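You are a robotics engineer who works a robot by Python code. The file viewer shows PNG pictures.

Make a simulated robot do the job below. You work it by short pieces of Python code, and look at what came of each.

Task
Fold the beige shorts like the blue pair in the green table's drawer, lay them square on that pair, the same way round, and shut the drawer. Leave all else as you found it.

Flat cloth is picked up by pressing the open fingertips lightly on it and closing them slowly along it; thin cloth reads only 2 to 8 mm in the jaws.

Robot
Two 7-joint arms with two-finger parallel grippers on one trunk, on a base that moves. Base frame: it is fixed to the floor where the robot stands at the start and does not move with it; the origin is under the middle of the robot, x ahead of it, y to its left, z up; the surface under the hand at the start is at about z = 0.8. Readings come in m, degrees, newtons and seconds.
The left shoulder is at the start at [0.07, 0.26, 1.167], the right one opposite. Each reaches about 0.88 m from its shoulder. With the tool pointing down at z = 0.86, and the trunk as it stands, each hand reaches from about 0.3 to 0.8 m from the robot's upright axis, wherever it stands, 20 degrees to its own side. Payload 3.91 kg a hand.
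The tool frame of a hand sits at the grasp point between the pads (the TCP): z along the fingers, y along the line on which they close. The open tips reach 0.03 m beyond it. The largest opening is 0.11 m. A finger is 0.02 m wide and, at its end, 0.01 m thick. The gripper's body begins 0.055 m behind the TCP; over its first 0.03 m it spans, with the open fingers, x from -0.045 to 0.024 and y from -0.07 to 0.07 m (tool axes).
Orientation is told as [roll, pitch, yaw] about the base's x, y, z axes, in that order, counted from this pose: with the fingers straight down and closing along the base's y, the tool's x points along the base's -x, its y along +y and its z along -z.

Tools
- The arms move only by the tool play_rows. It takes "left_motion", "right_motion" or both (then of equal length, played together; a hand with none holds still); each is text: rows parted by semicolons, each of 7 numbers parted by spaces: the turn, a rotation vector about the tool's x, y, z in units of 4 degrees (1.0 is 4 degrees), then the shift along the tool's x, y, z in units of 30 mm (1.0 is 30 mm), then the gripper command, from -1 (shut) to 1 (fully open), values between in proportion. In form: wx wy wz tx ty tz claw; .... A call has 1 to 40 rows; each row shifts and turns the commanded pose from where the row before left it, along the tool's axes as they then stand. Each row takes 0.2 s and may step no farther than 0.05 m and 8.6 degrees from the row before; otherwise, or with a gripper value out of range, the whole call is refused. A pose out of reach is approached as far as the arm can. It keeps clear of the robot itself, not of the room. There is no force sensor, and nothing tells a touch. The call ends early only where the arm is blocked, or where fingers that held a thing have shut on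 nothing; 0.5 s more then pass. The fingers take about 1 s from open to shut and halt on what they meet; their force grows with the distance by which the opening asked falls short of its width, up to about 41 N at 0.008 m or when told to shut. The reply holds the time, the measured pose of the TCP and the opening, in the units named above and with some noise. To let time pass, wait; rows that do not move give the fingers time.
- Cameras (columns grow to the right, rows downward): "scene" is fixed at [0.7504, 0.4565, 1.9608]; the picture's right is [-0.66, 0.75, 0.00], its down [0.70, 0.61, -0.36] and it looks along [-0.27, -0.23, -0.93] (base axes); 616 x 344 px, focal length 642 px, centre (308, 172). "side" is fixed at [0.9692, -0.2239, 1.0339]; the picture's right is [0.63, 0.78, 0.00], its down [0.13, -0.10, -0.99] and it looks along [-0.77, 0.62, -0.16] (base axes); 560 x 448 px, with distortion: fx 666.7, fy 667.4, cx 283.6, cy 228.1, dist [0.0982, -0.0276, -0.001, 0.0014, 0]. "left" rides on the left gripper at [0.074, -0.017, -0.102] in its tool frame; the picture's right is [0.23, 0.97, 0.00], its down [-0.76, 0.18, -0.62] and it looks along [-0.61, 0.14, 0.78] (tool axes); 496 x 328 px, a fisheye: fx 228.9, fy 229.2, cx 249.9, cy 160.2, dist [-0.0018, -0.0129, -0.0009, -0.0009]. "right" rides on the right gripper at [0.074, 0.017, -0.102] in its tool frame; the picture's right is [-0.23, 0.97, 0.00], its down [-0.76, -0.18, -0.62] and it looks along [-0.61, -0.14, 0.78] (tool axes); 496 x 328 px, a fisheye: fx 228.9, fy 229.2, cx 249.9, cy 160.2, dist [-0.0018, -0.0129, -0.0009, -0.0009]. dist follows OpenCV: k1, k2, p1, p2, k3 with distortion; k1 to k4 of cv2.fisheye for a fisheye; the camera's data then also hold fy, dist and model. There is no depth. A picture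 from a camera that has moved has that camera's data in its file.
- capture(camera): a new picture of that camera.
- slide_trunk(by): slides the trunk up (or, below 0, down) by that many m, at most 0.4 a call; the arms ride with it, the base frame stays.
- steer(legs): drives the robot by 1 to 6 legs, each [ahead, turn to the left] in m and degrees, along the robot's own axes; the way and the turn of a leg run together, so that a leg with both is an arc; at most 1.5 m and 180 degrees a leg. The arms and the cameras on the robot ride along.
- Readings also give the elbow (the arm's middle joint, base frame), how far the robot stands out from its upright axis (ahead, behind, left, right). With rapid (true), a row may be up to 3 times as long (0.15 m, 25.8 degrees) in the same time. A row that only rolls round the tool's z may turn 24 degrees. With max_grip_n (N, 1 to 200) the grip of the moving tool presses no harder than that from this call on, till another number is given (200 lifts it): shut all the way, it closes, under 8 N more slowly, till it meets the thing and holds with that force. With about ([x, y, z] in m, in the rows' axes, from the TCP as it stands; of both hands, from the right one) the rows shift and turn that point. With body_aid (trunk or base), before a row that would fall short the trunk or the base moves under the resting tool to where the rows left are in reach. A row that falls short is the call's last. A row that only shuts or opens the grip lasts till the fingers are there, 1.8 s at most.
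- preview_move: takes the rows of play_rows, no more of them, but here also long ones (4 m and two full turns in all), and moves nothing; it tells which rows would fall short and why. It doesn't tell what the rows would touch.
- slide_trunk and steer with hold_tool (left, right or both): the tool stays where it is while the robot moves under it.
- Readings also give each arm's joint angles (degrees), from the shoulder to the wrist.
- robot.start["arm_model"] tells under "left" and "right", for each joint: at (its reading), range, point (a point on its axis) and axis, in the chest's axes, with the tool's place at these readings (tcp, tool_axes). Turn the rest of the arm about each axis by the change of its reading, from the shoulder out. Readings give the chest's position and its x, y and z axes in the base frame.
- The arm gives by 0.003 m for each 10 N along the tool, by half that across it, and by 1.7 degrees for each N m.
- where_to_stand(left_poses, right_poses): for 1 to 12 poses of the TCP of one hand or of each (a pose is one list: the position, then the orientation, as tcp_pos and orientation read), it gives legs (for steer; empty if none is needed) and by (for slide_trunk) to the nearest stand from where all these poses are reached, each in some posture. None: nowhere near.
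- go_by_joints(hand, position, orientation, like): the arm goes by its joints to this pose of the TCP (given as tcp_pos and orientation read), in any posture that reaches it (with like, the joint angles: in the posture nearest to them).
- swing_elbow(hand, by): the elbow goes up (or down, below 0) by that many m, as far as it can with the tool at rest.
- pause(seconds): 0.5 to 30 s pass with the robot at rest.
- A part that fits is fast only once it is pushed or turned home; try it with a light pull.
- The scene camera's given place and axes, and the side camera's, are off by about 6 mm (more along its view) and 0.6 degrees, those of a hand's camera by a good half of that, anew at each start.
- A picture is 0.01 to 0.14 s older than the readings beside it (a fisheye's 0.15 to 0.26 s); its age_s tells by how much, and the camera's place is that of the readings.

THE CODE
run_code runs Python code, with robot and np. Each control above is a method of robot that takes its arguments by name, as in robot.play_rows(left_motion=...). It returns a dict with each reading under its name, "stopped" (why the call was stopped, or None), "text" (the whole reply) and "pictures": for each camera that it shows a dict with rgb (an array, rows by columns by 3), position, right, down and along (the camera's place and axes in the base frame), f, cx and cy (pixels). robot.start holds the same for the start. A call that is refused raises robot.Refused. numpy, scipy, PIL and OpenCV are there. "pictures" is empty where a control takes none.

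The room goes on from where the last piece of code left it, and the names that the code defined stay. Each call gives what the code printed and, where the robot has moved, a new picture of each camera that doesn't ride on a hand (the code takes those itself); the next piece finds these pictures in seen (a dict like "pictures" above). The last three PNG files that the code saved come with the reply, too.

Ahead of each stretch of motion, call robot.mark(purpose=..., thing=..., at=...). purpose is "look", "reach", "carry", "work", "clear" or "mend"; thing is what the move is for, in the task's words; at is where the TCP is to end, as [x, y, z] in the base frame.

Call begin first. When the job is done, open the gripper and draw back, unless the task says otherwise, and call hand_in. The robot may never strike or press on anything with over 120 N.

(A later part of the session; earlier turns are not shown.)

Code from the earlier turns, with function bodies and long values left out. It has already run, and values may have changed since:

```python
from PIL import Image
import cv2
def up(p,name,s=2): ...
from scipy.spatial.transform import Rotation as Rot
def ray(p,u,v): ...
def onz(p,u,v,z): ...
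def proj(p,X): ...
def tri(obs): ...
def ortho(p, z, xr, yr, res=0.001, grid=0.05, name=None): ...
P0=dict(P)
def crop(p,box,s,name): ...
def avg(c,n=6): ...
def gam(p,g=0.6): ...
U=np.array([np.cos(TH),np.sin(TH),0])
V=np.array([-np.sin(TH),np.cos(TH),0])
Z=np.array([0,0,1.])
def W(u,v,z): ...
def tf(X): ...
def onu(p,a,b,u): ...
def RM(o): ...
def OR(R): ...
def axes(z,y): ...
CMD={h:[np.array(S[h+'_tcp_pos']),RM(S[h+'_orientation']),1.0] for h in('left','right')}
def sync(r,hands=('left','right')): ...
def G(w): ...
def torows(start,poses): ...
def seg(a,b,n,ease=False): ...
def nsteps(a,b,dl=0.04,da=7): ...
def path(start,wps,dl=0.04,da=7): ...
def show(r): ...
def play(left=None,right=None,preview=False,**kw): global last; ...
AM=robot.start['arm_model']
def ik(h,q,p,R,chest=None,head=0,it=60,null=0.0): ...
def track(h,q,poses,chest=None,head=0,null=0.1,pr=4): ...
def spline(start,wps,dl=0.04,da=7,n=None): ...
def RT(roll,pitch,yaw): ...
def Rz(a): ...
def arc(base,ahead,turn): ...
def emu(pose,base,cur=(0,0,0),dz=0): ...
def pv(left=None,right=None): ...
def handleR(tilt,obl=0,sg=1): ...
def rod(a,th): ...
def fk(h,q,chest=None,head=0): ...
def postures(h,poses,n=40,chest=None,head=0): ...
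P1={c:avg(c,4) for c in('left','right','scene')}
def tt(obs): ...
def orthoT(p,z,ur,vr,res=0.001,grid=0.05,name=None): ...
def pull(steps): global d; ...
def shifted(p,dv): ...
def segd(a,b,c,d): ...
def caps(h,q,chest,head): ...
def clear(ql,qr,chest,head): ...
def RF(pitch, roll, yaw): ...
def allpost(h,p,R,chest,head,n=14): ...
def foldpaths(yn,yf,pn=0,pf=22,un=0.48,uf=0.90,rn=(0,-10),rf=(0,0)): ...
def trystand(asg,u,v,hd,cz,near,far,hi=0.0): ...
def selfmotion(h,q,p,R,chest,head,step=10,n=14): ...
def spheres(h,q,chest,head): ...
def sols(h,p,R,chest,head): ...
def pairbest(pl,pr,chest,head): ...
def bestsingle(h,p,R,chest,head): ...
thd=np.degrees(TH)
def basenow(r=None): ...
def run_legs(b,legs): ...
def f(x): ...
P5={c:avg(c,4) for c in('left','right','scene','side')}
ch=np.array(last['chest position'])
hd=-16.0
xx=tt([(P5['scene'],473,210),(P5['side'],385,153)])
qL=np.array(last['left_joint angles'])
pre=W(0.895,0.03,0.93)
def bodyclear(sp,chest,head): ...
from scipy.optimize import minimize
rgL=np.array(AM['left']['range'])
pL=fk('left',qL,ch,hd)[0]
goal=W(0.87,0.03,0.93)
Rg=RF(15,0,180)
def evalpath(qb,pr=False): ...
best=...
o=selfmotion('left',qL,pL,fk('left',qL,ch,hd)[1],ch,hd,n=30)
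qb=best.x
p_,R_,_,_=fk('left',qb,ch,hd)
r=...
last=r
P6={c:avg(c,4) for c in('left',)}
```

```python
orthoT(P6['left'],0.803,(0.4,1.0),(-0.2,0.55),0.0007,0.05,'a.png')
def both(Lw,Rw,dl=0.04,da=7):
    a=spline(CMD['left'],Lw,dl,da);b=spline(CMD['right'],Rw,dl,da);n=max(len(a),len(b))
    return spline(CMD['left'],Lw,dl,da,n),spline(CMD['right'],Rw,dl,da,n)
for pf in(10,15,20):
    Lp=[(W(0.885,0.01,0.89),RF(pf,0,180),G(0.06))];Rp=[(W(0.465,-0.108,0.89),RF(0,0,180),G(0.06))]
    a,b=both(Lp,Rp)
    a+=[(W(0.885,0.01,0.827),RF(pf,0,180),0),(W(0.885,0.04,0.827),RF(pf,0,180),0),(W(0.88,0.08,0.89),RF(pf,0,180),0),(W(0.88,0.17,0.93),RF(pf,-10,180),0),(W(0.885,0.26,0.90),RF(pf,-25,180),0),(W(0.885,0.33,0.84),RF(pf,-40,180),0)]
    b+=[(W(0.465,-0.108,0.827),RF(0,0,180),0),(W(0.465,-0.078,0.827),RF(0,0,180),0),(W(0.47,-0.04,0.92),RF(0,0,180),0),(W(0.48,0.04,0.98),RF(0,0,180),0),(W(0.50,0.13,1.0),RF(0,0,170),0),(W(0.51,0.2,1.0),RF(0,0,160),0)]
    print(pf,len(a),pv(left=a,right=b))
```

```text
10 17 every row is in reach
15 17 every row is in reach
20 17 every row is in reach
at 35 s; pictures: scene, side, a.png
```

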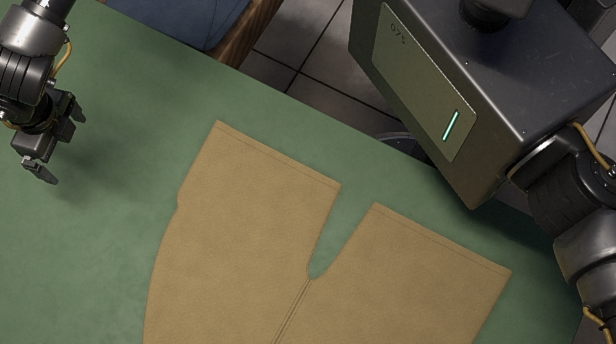

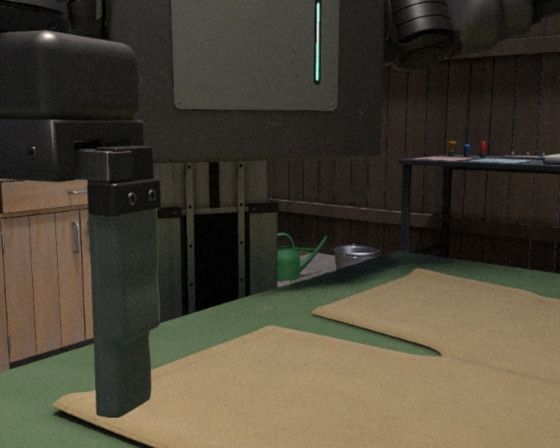

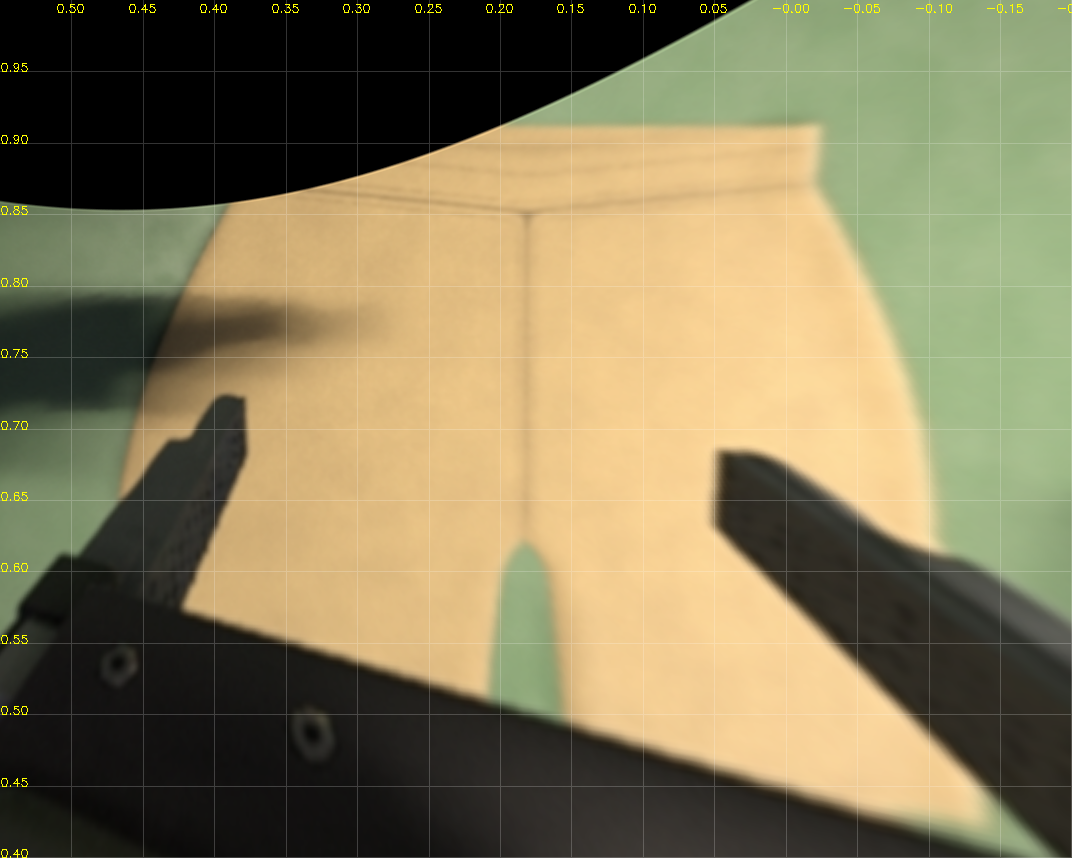

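```python
RL=RF(10,0,180);RR=RF(0,0,180);W0=0.056
Lp=[(W(0.882,0.0,0.88),RL,G(W0))];Rp=[(W(0.467,-0.117,0.88),RR,G(W0))]
a,b=both([(W(0.86,0.08,0.945),RF(10,-4,180),G(0.07))]+Lp,Rp)
print(len(a),pv(left=a,right=b))
robot.mark(purpose='reach',thing="the beige shorts' right side, waist and hem corners",at=[float(x) for x in W(0.882,0.0,0.827)])
r=play(left=a,right=b)
P7={c:avg(c,5) for c in('left','right','side','scene')}
up(P7['left'],'left.png');up(P7['right'],'right.png');up(P7['side'],'side.png')
```

```text
11 every row is in reach
t 38.2 stopped None
left tbl [ 0.8824 -0.      0.8797] [0.1, 10.0, -168.1] open 0.056 q [93.6, -17.4, -140.4, 26.5, -62.8, 36.7, -7.3] elb [0.6698 0.1874 1.166 ]
right tbl [ 0.4667 -0.116   0.8807] [0.1, 0.2, -168.0] open 0.056 q [107.6, 33.4, -121.9, 133.6, -64.0, -4.1, -22.9] elb [ 0.3663 -0.301   1.251 ]
base [0.1691, 0.3208, -15.9] chest [0.1716, 0.3199, 1.1672]
at 38 s; pictures: scene, side, left.png, right.png, side.png
```

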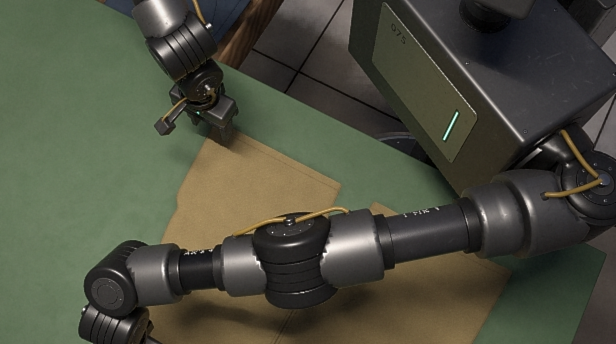

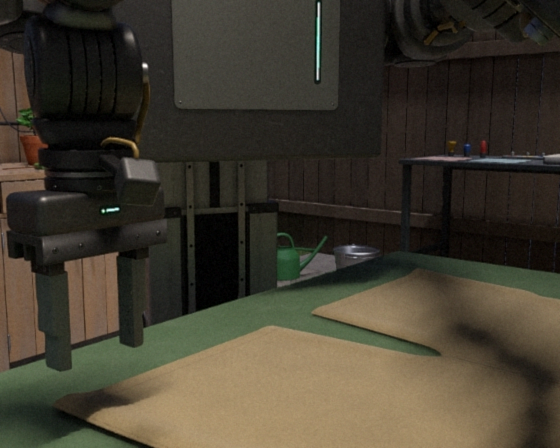

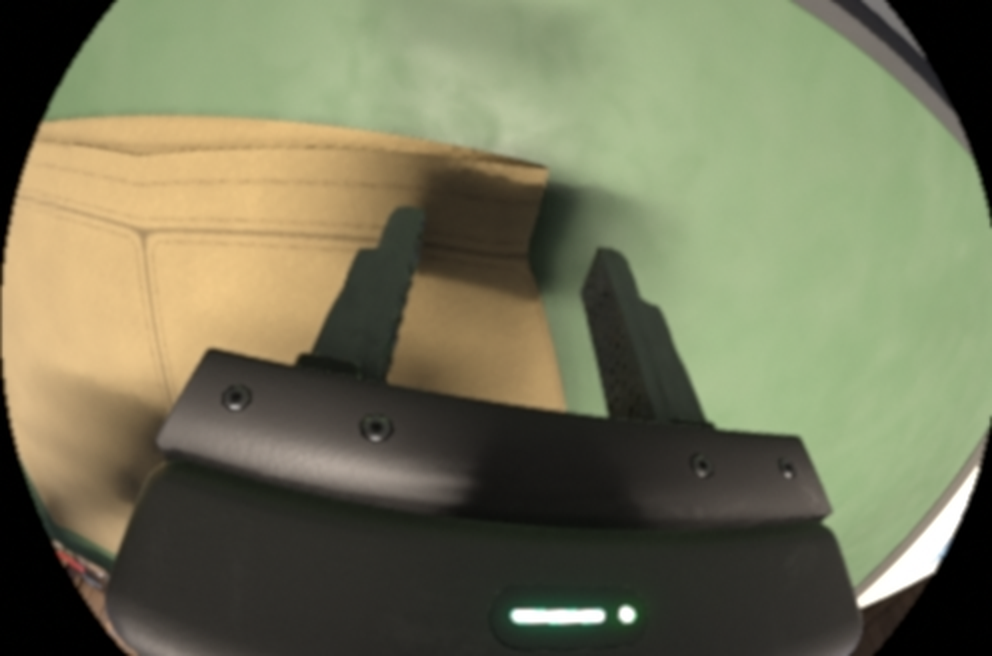

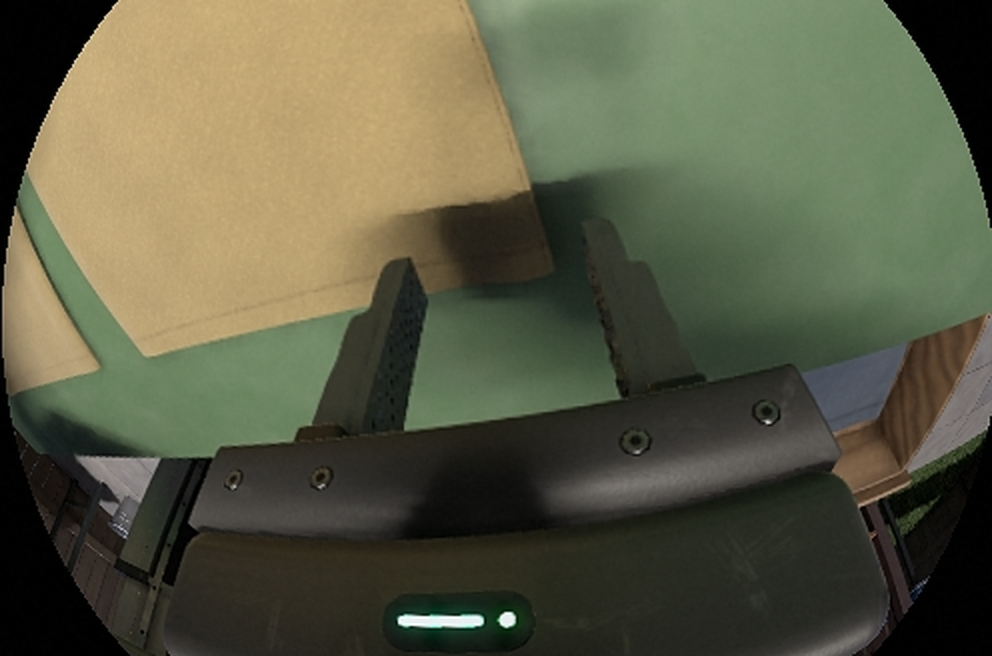

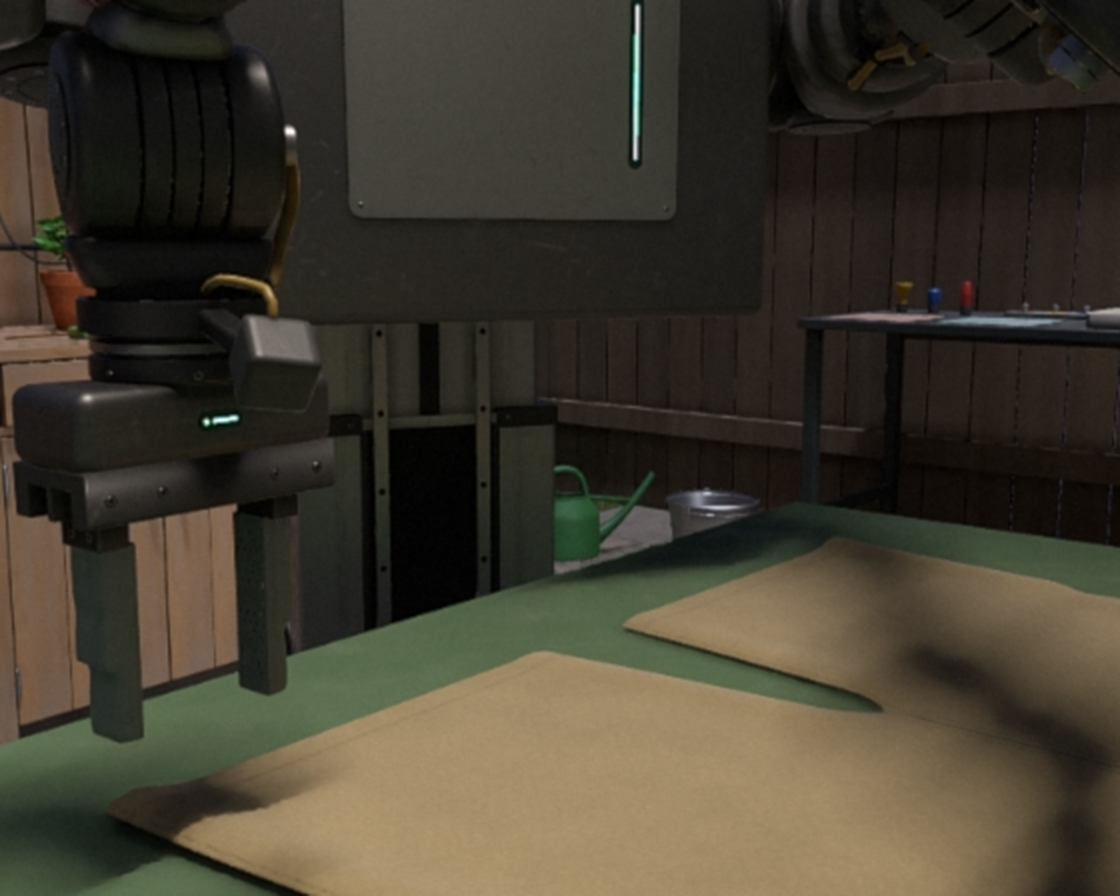

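```python
print('hem outer');tt([(P7['right'],276,135),(P7['side'],54,405),(P0['scene'],217,120)]);tt([(P7['right'],276,135),(P0['right'],229,158)])
print('hem inner');tt([(P7['right'],73,178),(P0['right'],392,97),(P0['left'],60,43.5)])
print('waist corner');tt([(P7['left'],273.5,83.5),(P6['left'],389,43.5),(P5['left'],41,188.5)])
print('waist centre');tt([(P7['left'],72,116),(P6['left'],311,38),(P5['left'],65,149.5)])
def tips(r,h,w):
    p=np.array(r[h+'_tcp_pos']);R=RM(r[h+'_orientation']);return [p+R@np.array([sx*0.01,sy*(w/2+t),0.03]) for sy in(1,-1) for sx in(1,-1) for t in(0,0.01)]
im=np.array(Image.fromarray(P7['side']['rgb']).crop((20,300,180,440)).resize((1280,1120),Image.BICUBIC))
for u_,v_ in proj(P7['side'],np.array(tips(last,'right',0.056))): cv2.circle(im,(int((u_+.5-20)*8),int((v_+.5-300)*8)),4,(255,0,0),-1)
Image.fromarray(im).save('a.png')
orthoT(P7['right'],0.802,(0.38,0.6),(-0.22,0.2),0.0004,0.02,'b.png')
orthoT(P7['left'],0.803,(0.76,0.98),(-0.1,0.25),0.0003,0.02,'c.png');
```

```text
hem outer
[ 0.4316 -0.1342  0.8048] [0.006, 0.0024, 0.0048]
[ 0.4299 -0.1325  0.8129] [0.0011, 0.0011]
hem inner
[0.4316 0.1447 0.8023] [0.005, 0.0044, 0.0044]
waist corner
[ 0.9117 -0.0159  0.807 ] [0.0011, 0.0013, 0.0011]
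waist centre
[0.8503 0.1814 0.8019] [0.0005, 0.0008, 0.0006]
at 38 s; pictures: a.png, b.png, c.png
```

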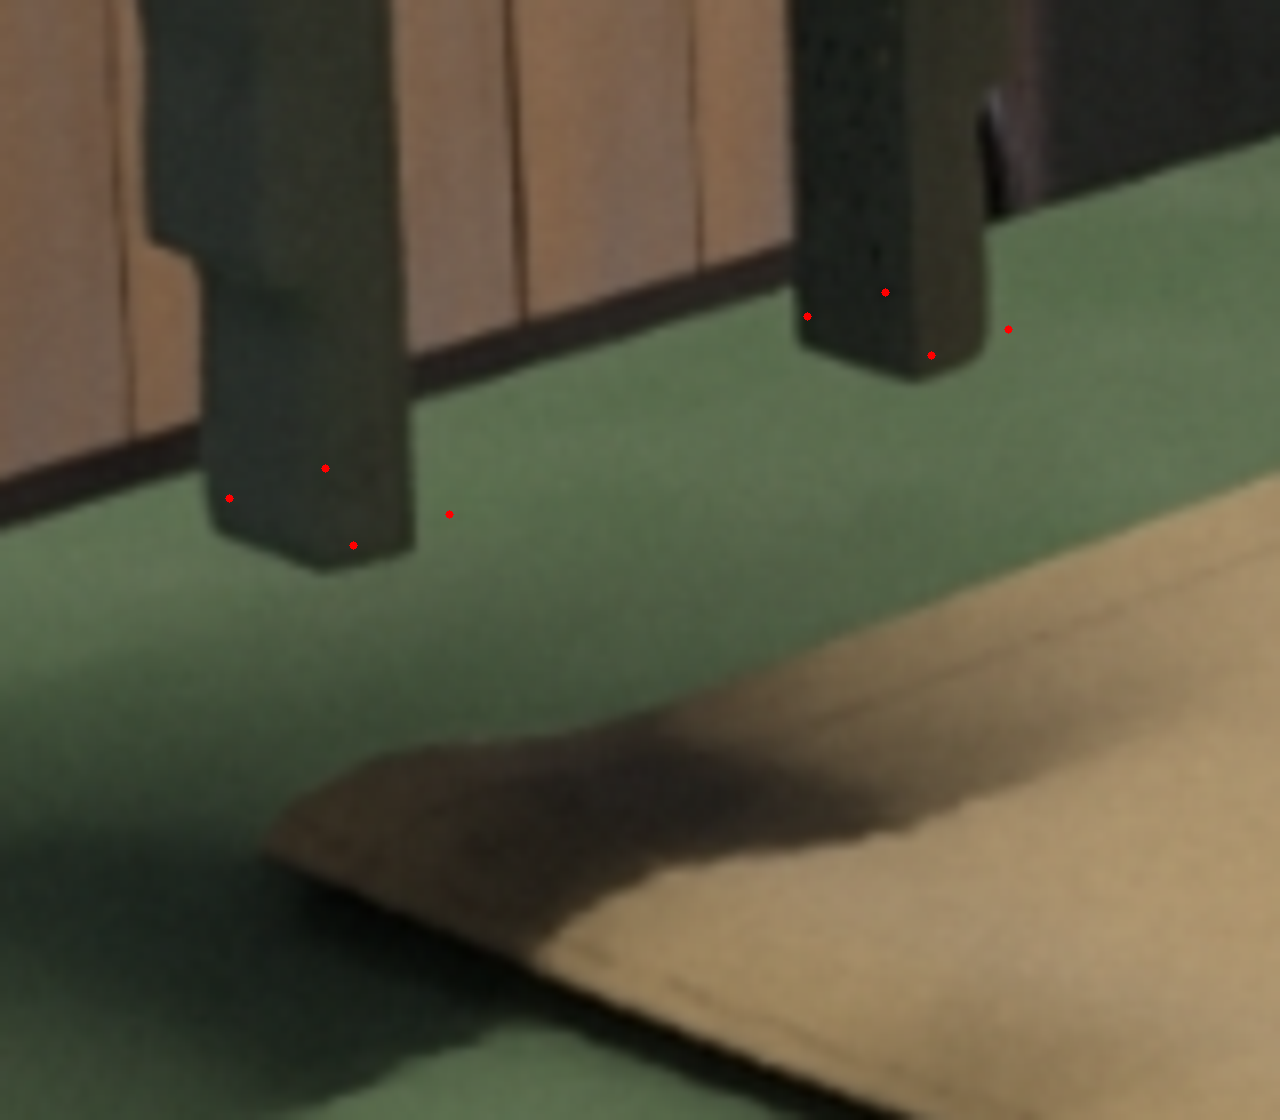

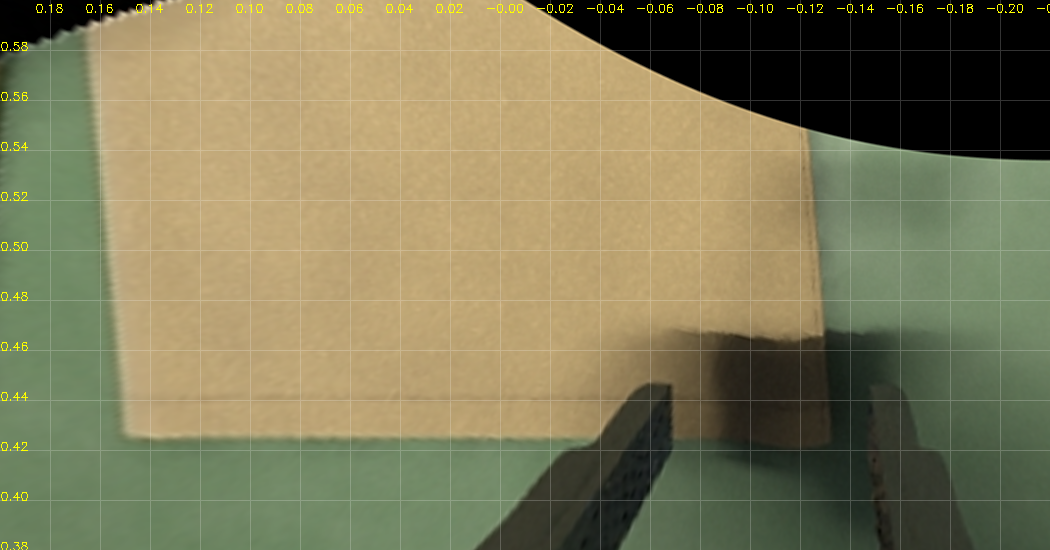

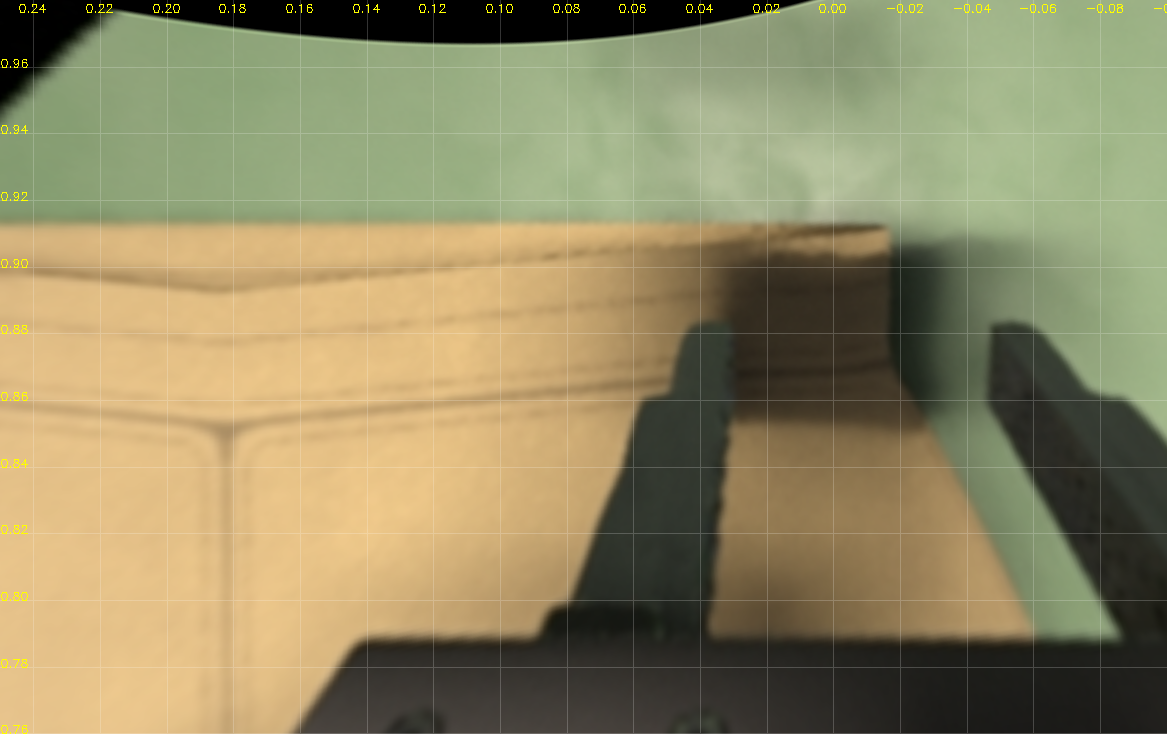

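```python
robot.mark(purpose='reach',thing="the beige shorts' right side, waist and hem corners",at=[float(x) for x in W(0.882,0.001,0.829)])
zs=[0.862,0.847,0.837,0.831,0.828]
a=[(W(0.882,0.001,z_+0.0013),RL,G(W0)) for z_ in zs];b=[(W(0.465,-0.114,z_),RR,G(W0)) for z_ in zs]
r=play(left=a,right=b)
def dev(r):
    for h in('left','right'): print(h,'meas-cmd',tf(np.array(r[h+'_tcp_pos'])-CMD[h][0]))
dev(r)
def snap(n=3):
    Q={c:avg(c,n) for c in('left','right','side')}
    up(Q['left'],'left.png');up(Q['right'],'right.png');up(Q['side'],'side.png');return Q
P8=snap()
```

```text
t 39.7 stopped None
left tbl [8.821e-01 8.000e-04 8.334e-01] [-0.2, 10.3, -168.2] open 0.056 q [87.9, -19.0, -147.0, 22.3, -57.1, 39.0, -4.0] elb [0.6619 0.184  1.128 ]
right tbl [ 0.4647 -0.1135  0.8317] [-0.2, 0.1, -168.0] open 0.0557 q [100.7, 32.0, -124.5, 130.0, -61.5, -10.6, -25.7] elb [ 0.3808 -0.3     1.212 ]
base [0.1691, 0.3208, -15.9] chest [0.1701, 0.3192, 1.1665]
left meas-cmd [ 0.0001 -0.0002  0.0041]
right meas-cmd [-0.0003  0.0005  0.0037]
at 40 s; pictures: scene, side, left.png, right.png, side.png
```

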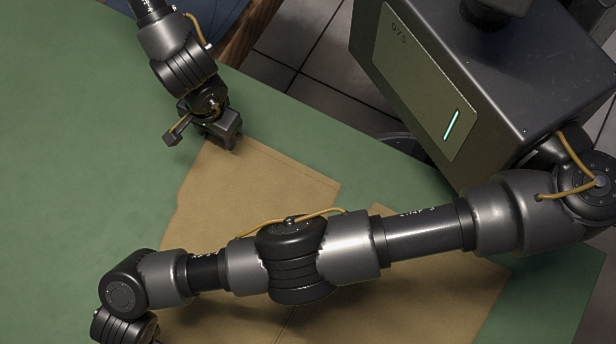

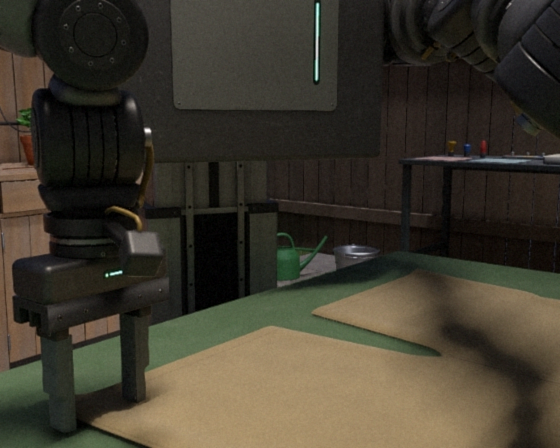

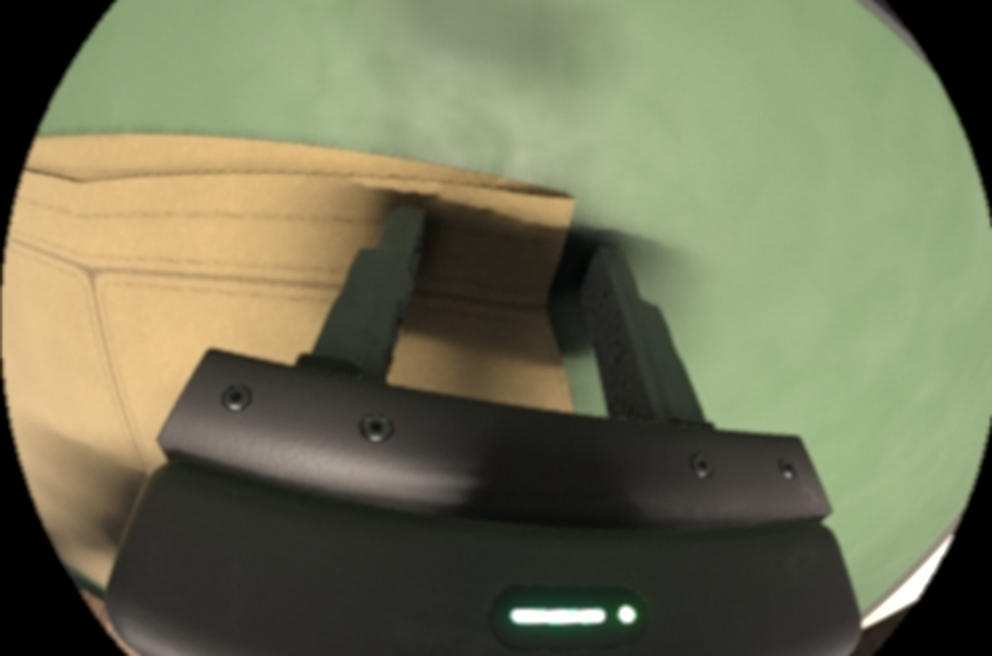

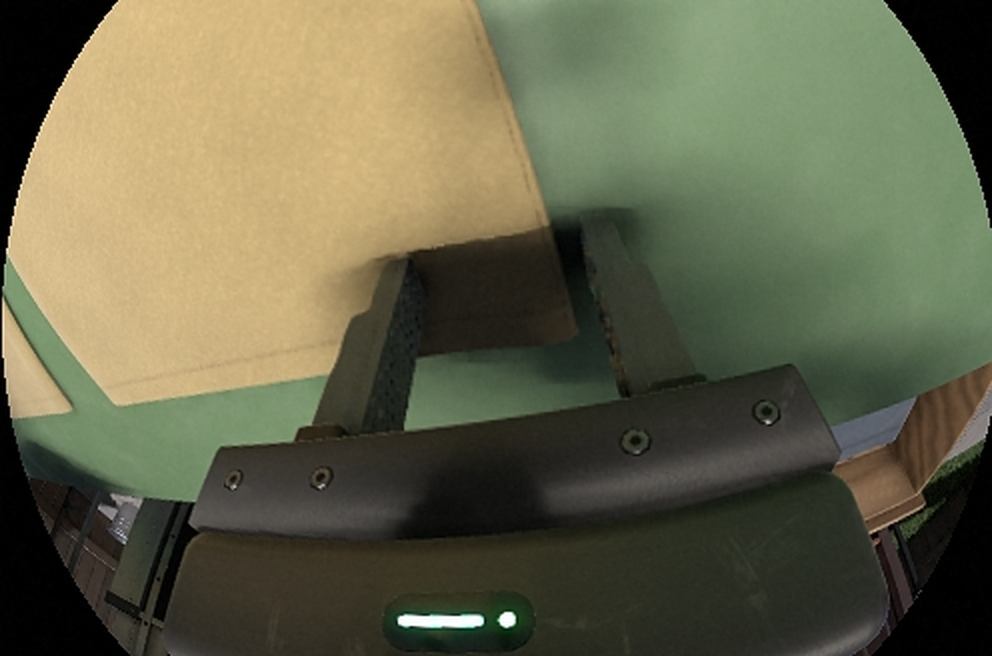

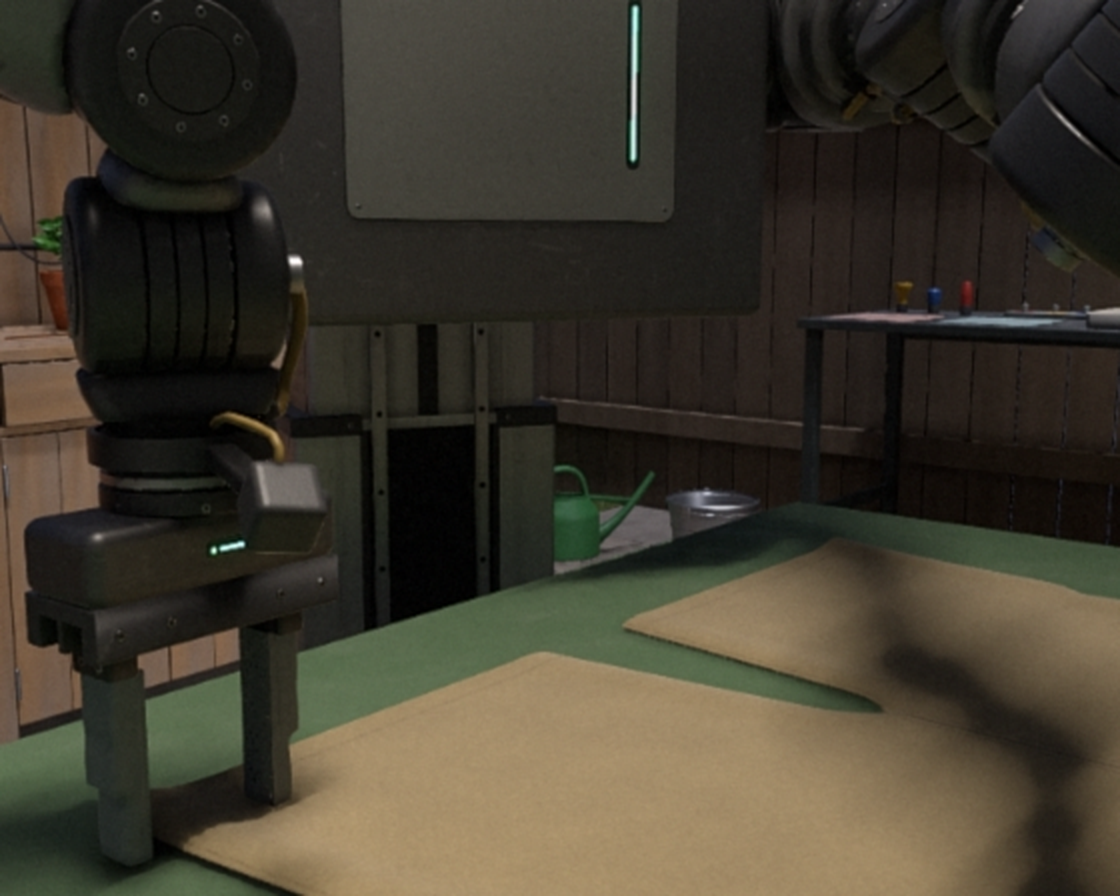

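```python
def pinch(start,dirn,w0,lift=0.001,ws=None):
    ws=ws if ws is not None else list(np.linspace(w0,0.014,8)[1:])
    out=[(start[0]+dirn*(w0-w)/2+lift*Z,start[1],G(w)) for w in ws]
    e=start[0]+dirn*(w0-0.006)/2+lift*Z
    return out+[(e,start[1],-1),(e,start[1],-1)]
robot.mark(purpose='work',thing="the beige shorts (pinch the right side's corners)",at=[float(x) for x in W(0.882,0.026,0.83)])
r=play(left=pinch(CMD['left'],V,W0),right=pinch(CMD['right'],V,W0));dev(r)
P9=snap()
```

```text
t 41.6 stopped None
left tbl [0.8815 0.0244 0.8336] [0.2, 10.4, -168.2] open 0.0056 q [91.6, -10.1, -130.5, 37.6, -62.0, 22.0, -6.3] elb [0.701  0.2186 1.156 ]
right tbl [ 0.4647 -0.0897  0.8321] [0.1, 0.1, -168.1] open 0.0039 q [100.1, 28.0, -123.5, 132.0, -62.3, -11.8, -19.7] elb [ 0.4024 -0.2852  1.21  ]
base [0.1691, 0.3208, -15.9] chest [0.1702, 0.3192, 1.1662]
left meas-cmd [-0.0005 -0.0016  0.0033]
right meas-cmd [-0.0003 -0.0007  0.0031]
at 42 s; pictures: scene, side, left.png, right.png, side.png
```

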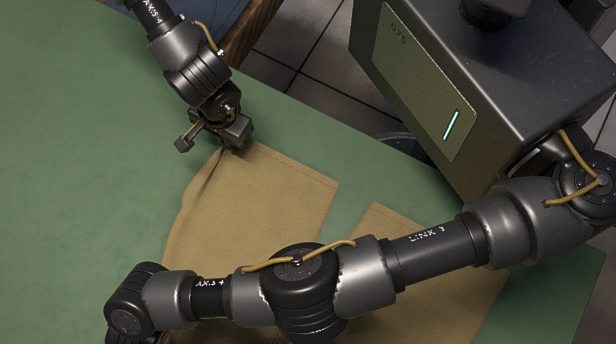

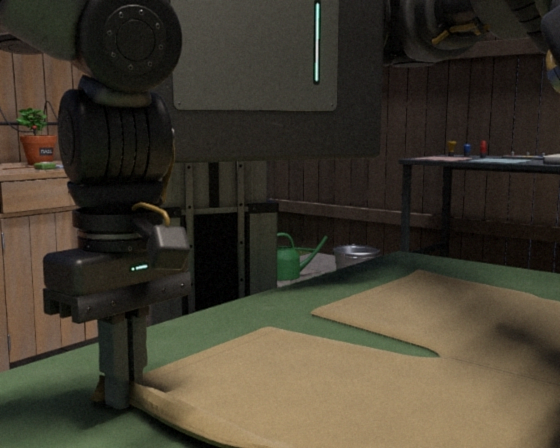

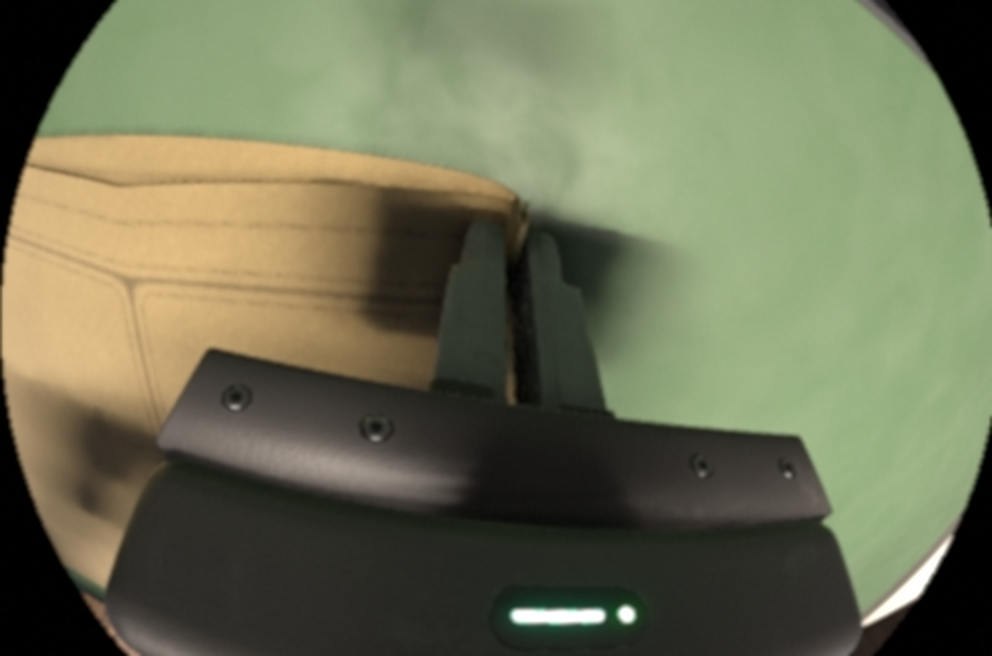

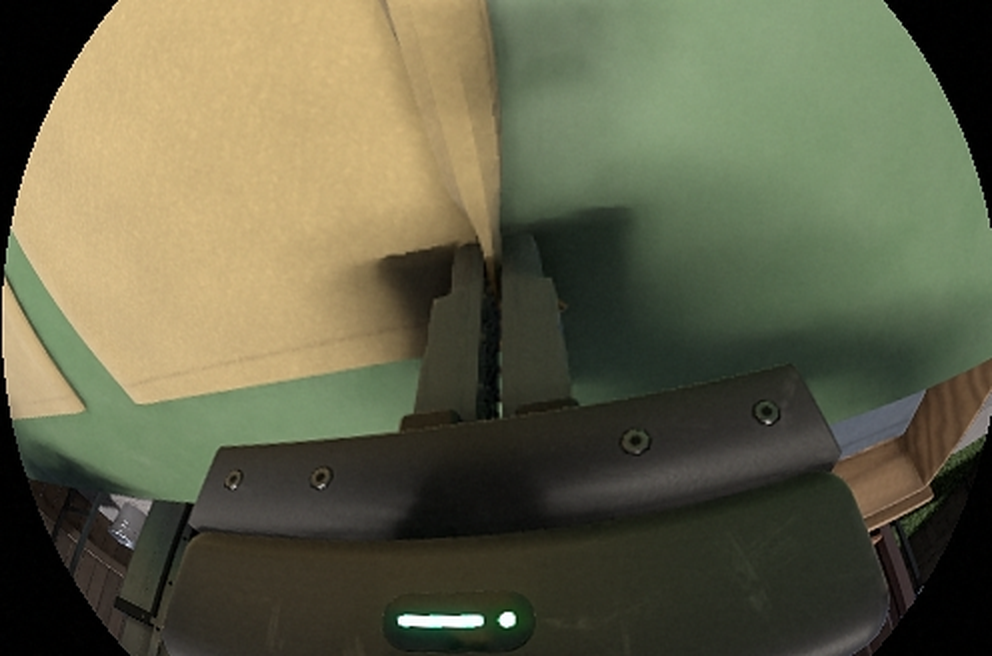

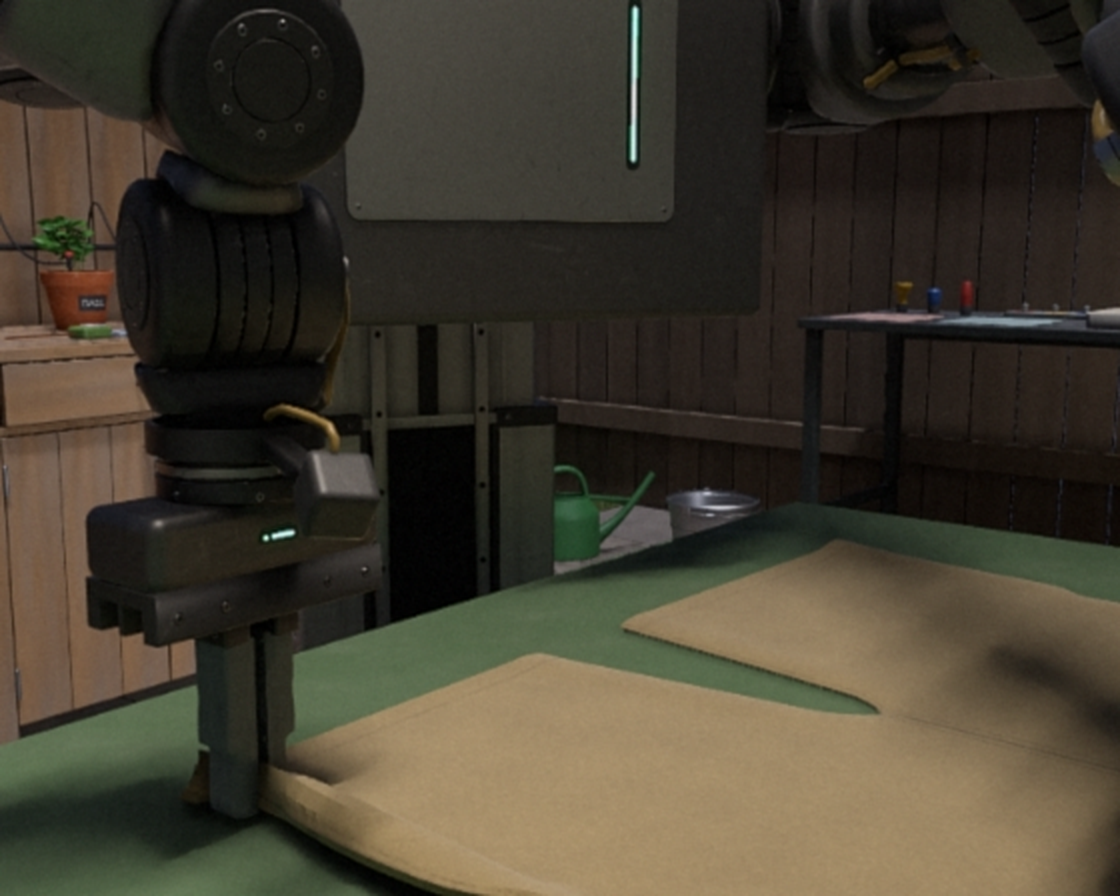

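```python
def tip(u,v,z,R,g=-1): return (W(u,v,z)-0.03*R[:,2],R,g)
bp=np.array([0.1691,0.3208,0])
for cz in(1.167,1.22):
 for th in(5,10,15,20,25):
  c=bp+cz*Z
  for rn in(0,12):
    print(cz,th,rn,pairbest(tip(0.887,0.33,0.815,RF(10,-40,180)),tip(0.465,0.445,0.815,RF(0,rn,180)),c,th+thd)[1:])
  n_=bp+Rz(th+thd)@np.array([0.29,0.05,0.95])
  print('    riding',tf(n_),pairbest(tip(0.887,0.32,0.83,RF(10,-40,180)),(n_,RF(0,0,180+th+5)),c,th+thd)[1:])
```

```text
1.167 5 0 (None, None, 0, 0)
1.167 5 12 (None, None, 0, 0)
    riding [0.5168 0.3536 0.95  ] (array([  83.,   14., -101.,   66.,  -38.,   17.,  -34.]), array([109., -13., -95., 123., -71.,  10.,  42.]), np.float64(0.09), 10)
1.167 10 0 (None, None, 0, 0)
1.167 10 12 (array([  82.,    6., -103.,   56.,  -38.,   22.,  -38.]), array([ 84., -20., -99., 116., -80., -18.,  55.]), np.float64(0.065), 3)
    riding [0.5092 0.3781 0.95  ] (array([  83.,    5., -103.,   57.,  -39.,   22.,  -36.]), array([109., -13., -95., 123., -71.,  10.,  42.]), np.float64(0.09), 10)
1.167 15 0 (None, None, 0, 0)
1.167 15 12 (array([  82.,   -4., -106.,   44.,  -38.,   29.,  -40.]), array([  91.,  -19., -105.,  120.,  -70.,  -17.,   62.]), np.float64(0.056), 4)
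    riding [0.4995 0.4018 0.95  ] (array([  83.,   -5., -105.,   45.,  -39.,   28.,  -39.]), array([109., -13., -95., 123., -71.,  10.,  42.]), np.float64(0.064), 10)
1.167 20 0 (array([  86.,  -15., -135.,   38.,   -7.,   42.,  -12.]), array([  94.,  -21., -106.,  114.,  -73.,   -3.,   64.]), np.float64(-0.002), 2)
1.167 20 12 (array([  85.,  -14., -128.,   36.,  -17.,   42.,  -21.]), array([  92.,  -16., -106.,  124.,  -71.,  -19.,   68.]), np.float64(0.039), 7)
    riding [0.4877 0.4247 0.95  ] (array([  88.,  -15., -134.,   40.,   -8.,   41.,  -11.]), array([ 129.,  -18., -113.,  124.,  -41.,   13.,   45.]), np.float64(0.022), 5)
1.167 25 0 (None, None, 0, 0)
1.167 25 12 (None, None, 0, 0)
    riding [0.474  0.4464 0.95  ] (None, None, 0, 0)
1.22 5 0 (None, None, 0, 0)
1.22 5 12 (array([  77.,   12., -104.,   59.,  -34.,   19.,  -39.]), array([  77.,  -23., -106.,  107.,  -74.,  -23.,   43.]), np.float64(0.058), 0)
    riding [0.5168 0.3536 0.95  ] (array([  78.,   12., -103.,   60.,  -34.,   18.,  -37.]), array([ 102.,  -15., -101.,  121.,  -72.,    3.,   40.]), np.float64(0.097), 8)
1.22 10 0 (None, None, 0, 0)
1.22 10 12 (array([  77.,    3., -106.,   48.,  -35.,   24.,  -41.]), array([  75.,  -19., -104.,  111.,  -79.,  -25.,   48.]), np.float64(0.066), 4)
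    riding [0.5092 0.3781 0.95  ] (array([  78.,    3., -105.,   50.,  -35.,   23.,  -40.]), array([ 102.,  -15., -101.,  121.,  -72.,    3.,   40.]), np.float64(0.094), 8)
1.22 15 0 (array([  78.,   -8., -118.,   38.,  -25.,   35.,  -34.]), array([  80.,  -23., -106.,  104.,  -80.,  -11.,   52.]), np.float64(0.003), 0)
1.22 15 12 (array([  77.,   -8., -110.,   33.,  -35.,   33.,  -44.]), array([  83.,  -18., -110.,  115.,  -69.,  -24.,   55.]), np.float64(0.043), 5)
    riding [0.4995 0.4018 0.95  ] (array([  78.,   -8., -109.,   36.,  -36.,   31.,  -42.]), array([ 102.,  -15., -101.,  121.,  -72.,    3.,   40.]), np.float64(0.05), 8)
1.22 20 0 (array([  76.,  -19., -146.,   22.,    5.,   48.,   -4.]), array([  86.,  -21., -111.,  109.,  -73.,  -10.,   59.]), np.float64(-0.032), 1)
1.22 20 12 (array([  76.,  -19., -139.,   22.,   -4.,   48.,  -13.]), array([  90.,  -18., -117.,  119.,  -60.,  -24.,   63.]), np.float64(0.009), 4)
    riding [0.4877 0.4247 0.95  ] (array([  79.,  -19., -141.,   28.,   -0.,   45.,   -8.]), array([ 122.,  -22., -118.,  122.,  -41.,    6.,   44.]), np.float64(0.002), 1)
1.22 25 0 (None, None, 0, 0)
1.22 25 12 (None, None, 0, 0)
    riding [0.474  0.4464 0.95  ] (None, None, 0, 0)
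at 42 s; pictures: none, as the robot has not moved
```

```python
Lw=[tip(0.886,0.05,0.85,RF(10,-2,180)),tip(0.882,0.15,0.90,RF(10,-12,180)),tip(0.884,0.25,0.885,RF(10,-26,180)),tip(0.886,0.30,0.85,RF(10,-35,180))]
Rw=[tip(0.467,-0.06,0.865,RF(0,0,180)),tip(0.478,0.03,0.935,RF(0,0,176)),tip(0.497,0.125,0.945,RF(0,3,168)),tip(0.51,0.195,0.925,RF(0,8,160))]
def sync_paths(Lw,Rw,ns):
    from scipy.interpolate import CubicSpline
    from scipy.spatial.transform import RotationSpline
    t=np.r_[0,np.cumsum(ns)];out=[]
    for h,w in(('left',Lw),('right',Rw)):
        if w is None: out.append(None);continue
        K=[CMD[h]]+list(w)
        from scipy.interpolate import PchipInterpolator
        ps=PchipInterpolator(t,np.array([tf(k[0]) for k in K]));rs=RotationSpline(t,Rot.from_matrix([k[1] for k in K]))
        out.append([(W(*ps(i)),rs(i).as_matrix(),float(np.interp(i,t,[k[2] for k in K]))) for i in range(1,t[-1]+1)])
    return out
a,b=sync_paths(Lw,Rw,[4,5,4,4])
tp=lambda p:p[0]+0.03*p[1][:,2]
for x_,y_ in zip(a,b): print(tf(tp(x_)),tf(tp(y_)),round(np.linalg.norm(tp(x_)-tp(y_)),3),round(np.linalg.norm(tp(x_)-W(0.625,0.18,0.8)),3),round(np.linalg.norm(tp(y_)-W(0.625,0.18,0.8)),3))
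print(pv(left=a,right=b))
```

```text
[0.8871 0.0279 0.8139] [ 0.4652 -0.085   0.8164] 0.437 0.303 0.31
[0.8868 0.0334 0.8265] [ 0.4656 -0.0783  0.8332] 0.436 0.301 0.305
[0.8864 0.0411 0.8386] [ 0.4662 -0.0698  0.8494] 0.435 0.299 0.3
[0.886 0.05  0.85 ] [ 0.467 -0.06   0.865] 0.433 0.296 0.295
[0.8853 0.0626 0.8622] [ 0.4682 -0.0474  0.8813] 0.432 0.292 0.288
[0.8843 0.0811 0.8754] [ 0.47   -0.0309  0.8986] 0.43 0.288 0.28
[0.8832 0.1032 0.8874] [ 0.4723 -0.0116  0.9147] 0.428 0.283 0.271
[0.8824 0.1269 0.8963] [0.475  0.0091 0.9275] 0.425 0.28 0.261
[0.882 0.15  0.9  ] [0.478 0.03  0.935] 0.423 0.277 0.25
[0.8822 0.1749 0.8988] [0.482  0.0526 0.9389] 0.42 0.276 0.237
[0.8828 0.2027 0.8953] [0.4871 0.0777 0.9421] 0.418 0.276 0.223
[0.8834 0.2292 0.8904] [0.4924 0.1027 0.9442] 0.414 0.278 0.211
[0.884 0.25  0.885] [0.497 0.125 0.945] 0.411 0.281 0.201
[0.8845 0.2661 0.8787] [0.5007 0.1446 0.9436] 0.408 0.285 0.193
[0.885  0.2803 0.8705] [0.5042 0.1629 0.9394] 0.404 0.287 0.185
[0.8855 0.2919 0.8608] [0.5073 0.1798 0.9331] 0.401 0.29 0.178
[0.886 0.3   0.85 ] [0.51  0.195 0.925] 0.398 0.292 0.171
every row is in reach
at 42 s; pictures: scene, side
```

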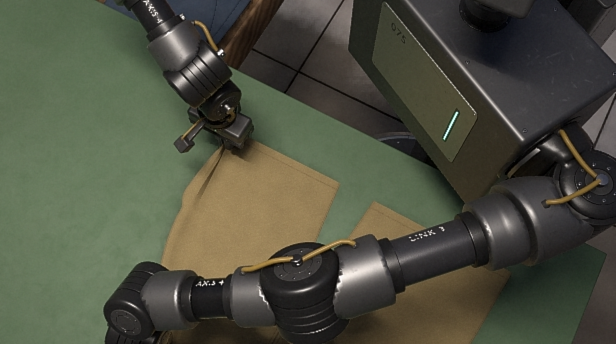

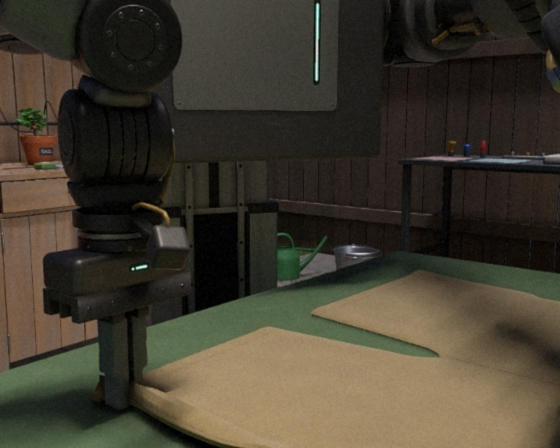

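```python
robot.mark(purpose='work',thing="the beige shorts (fold the right leg onto the left)",at=[float(x) for x in a[-1][0]])
r=play(left=a,right=b);dev(r)
P10=snap()
```

```text
t 45.7 stopped None
left tbl [0.8812 0.3168 0.8736] [35.6, 8.3, -162.1] open 0.0053 q [93.2, 63.9, -112.4, 107.9, -34.4, -2.8, -18.0] elb [0.743  0.6698 1.167 ]
right tbl [0.5106 0.1913 0.9545] [-7.4, -2.9, 172.2] open 0.0039 q [114.7, -9.9, -101.6, 125.7, -55.3, 8.5, 38.7] elb [ 0.5135 -0.0614  1.316 ]
base [0.1691, 0.3208, -15.9] chest [0.1716, 0.3195, 1.1679]
left meas-cmd [ 0.0004 -0.0001 -0.0006]
right meas-cmd [ 0.0006  0.0005 -0.0002]
at 46 s; pictures: scene, side, left.png, right.png, side.png
```

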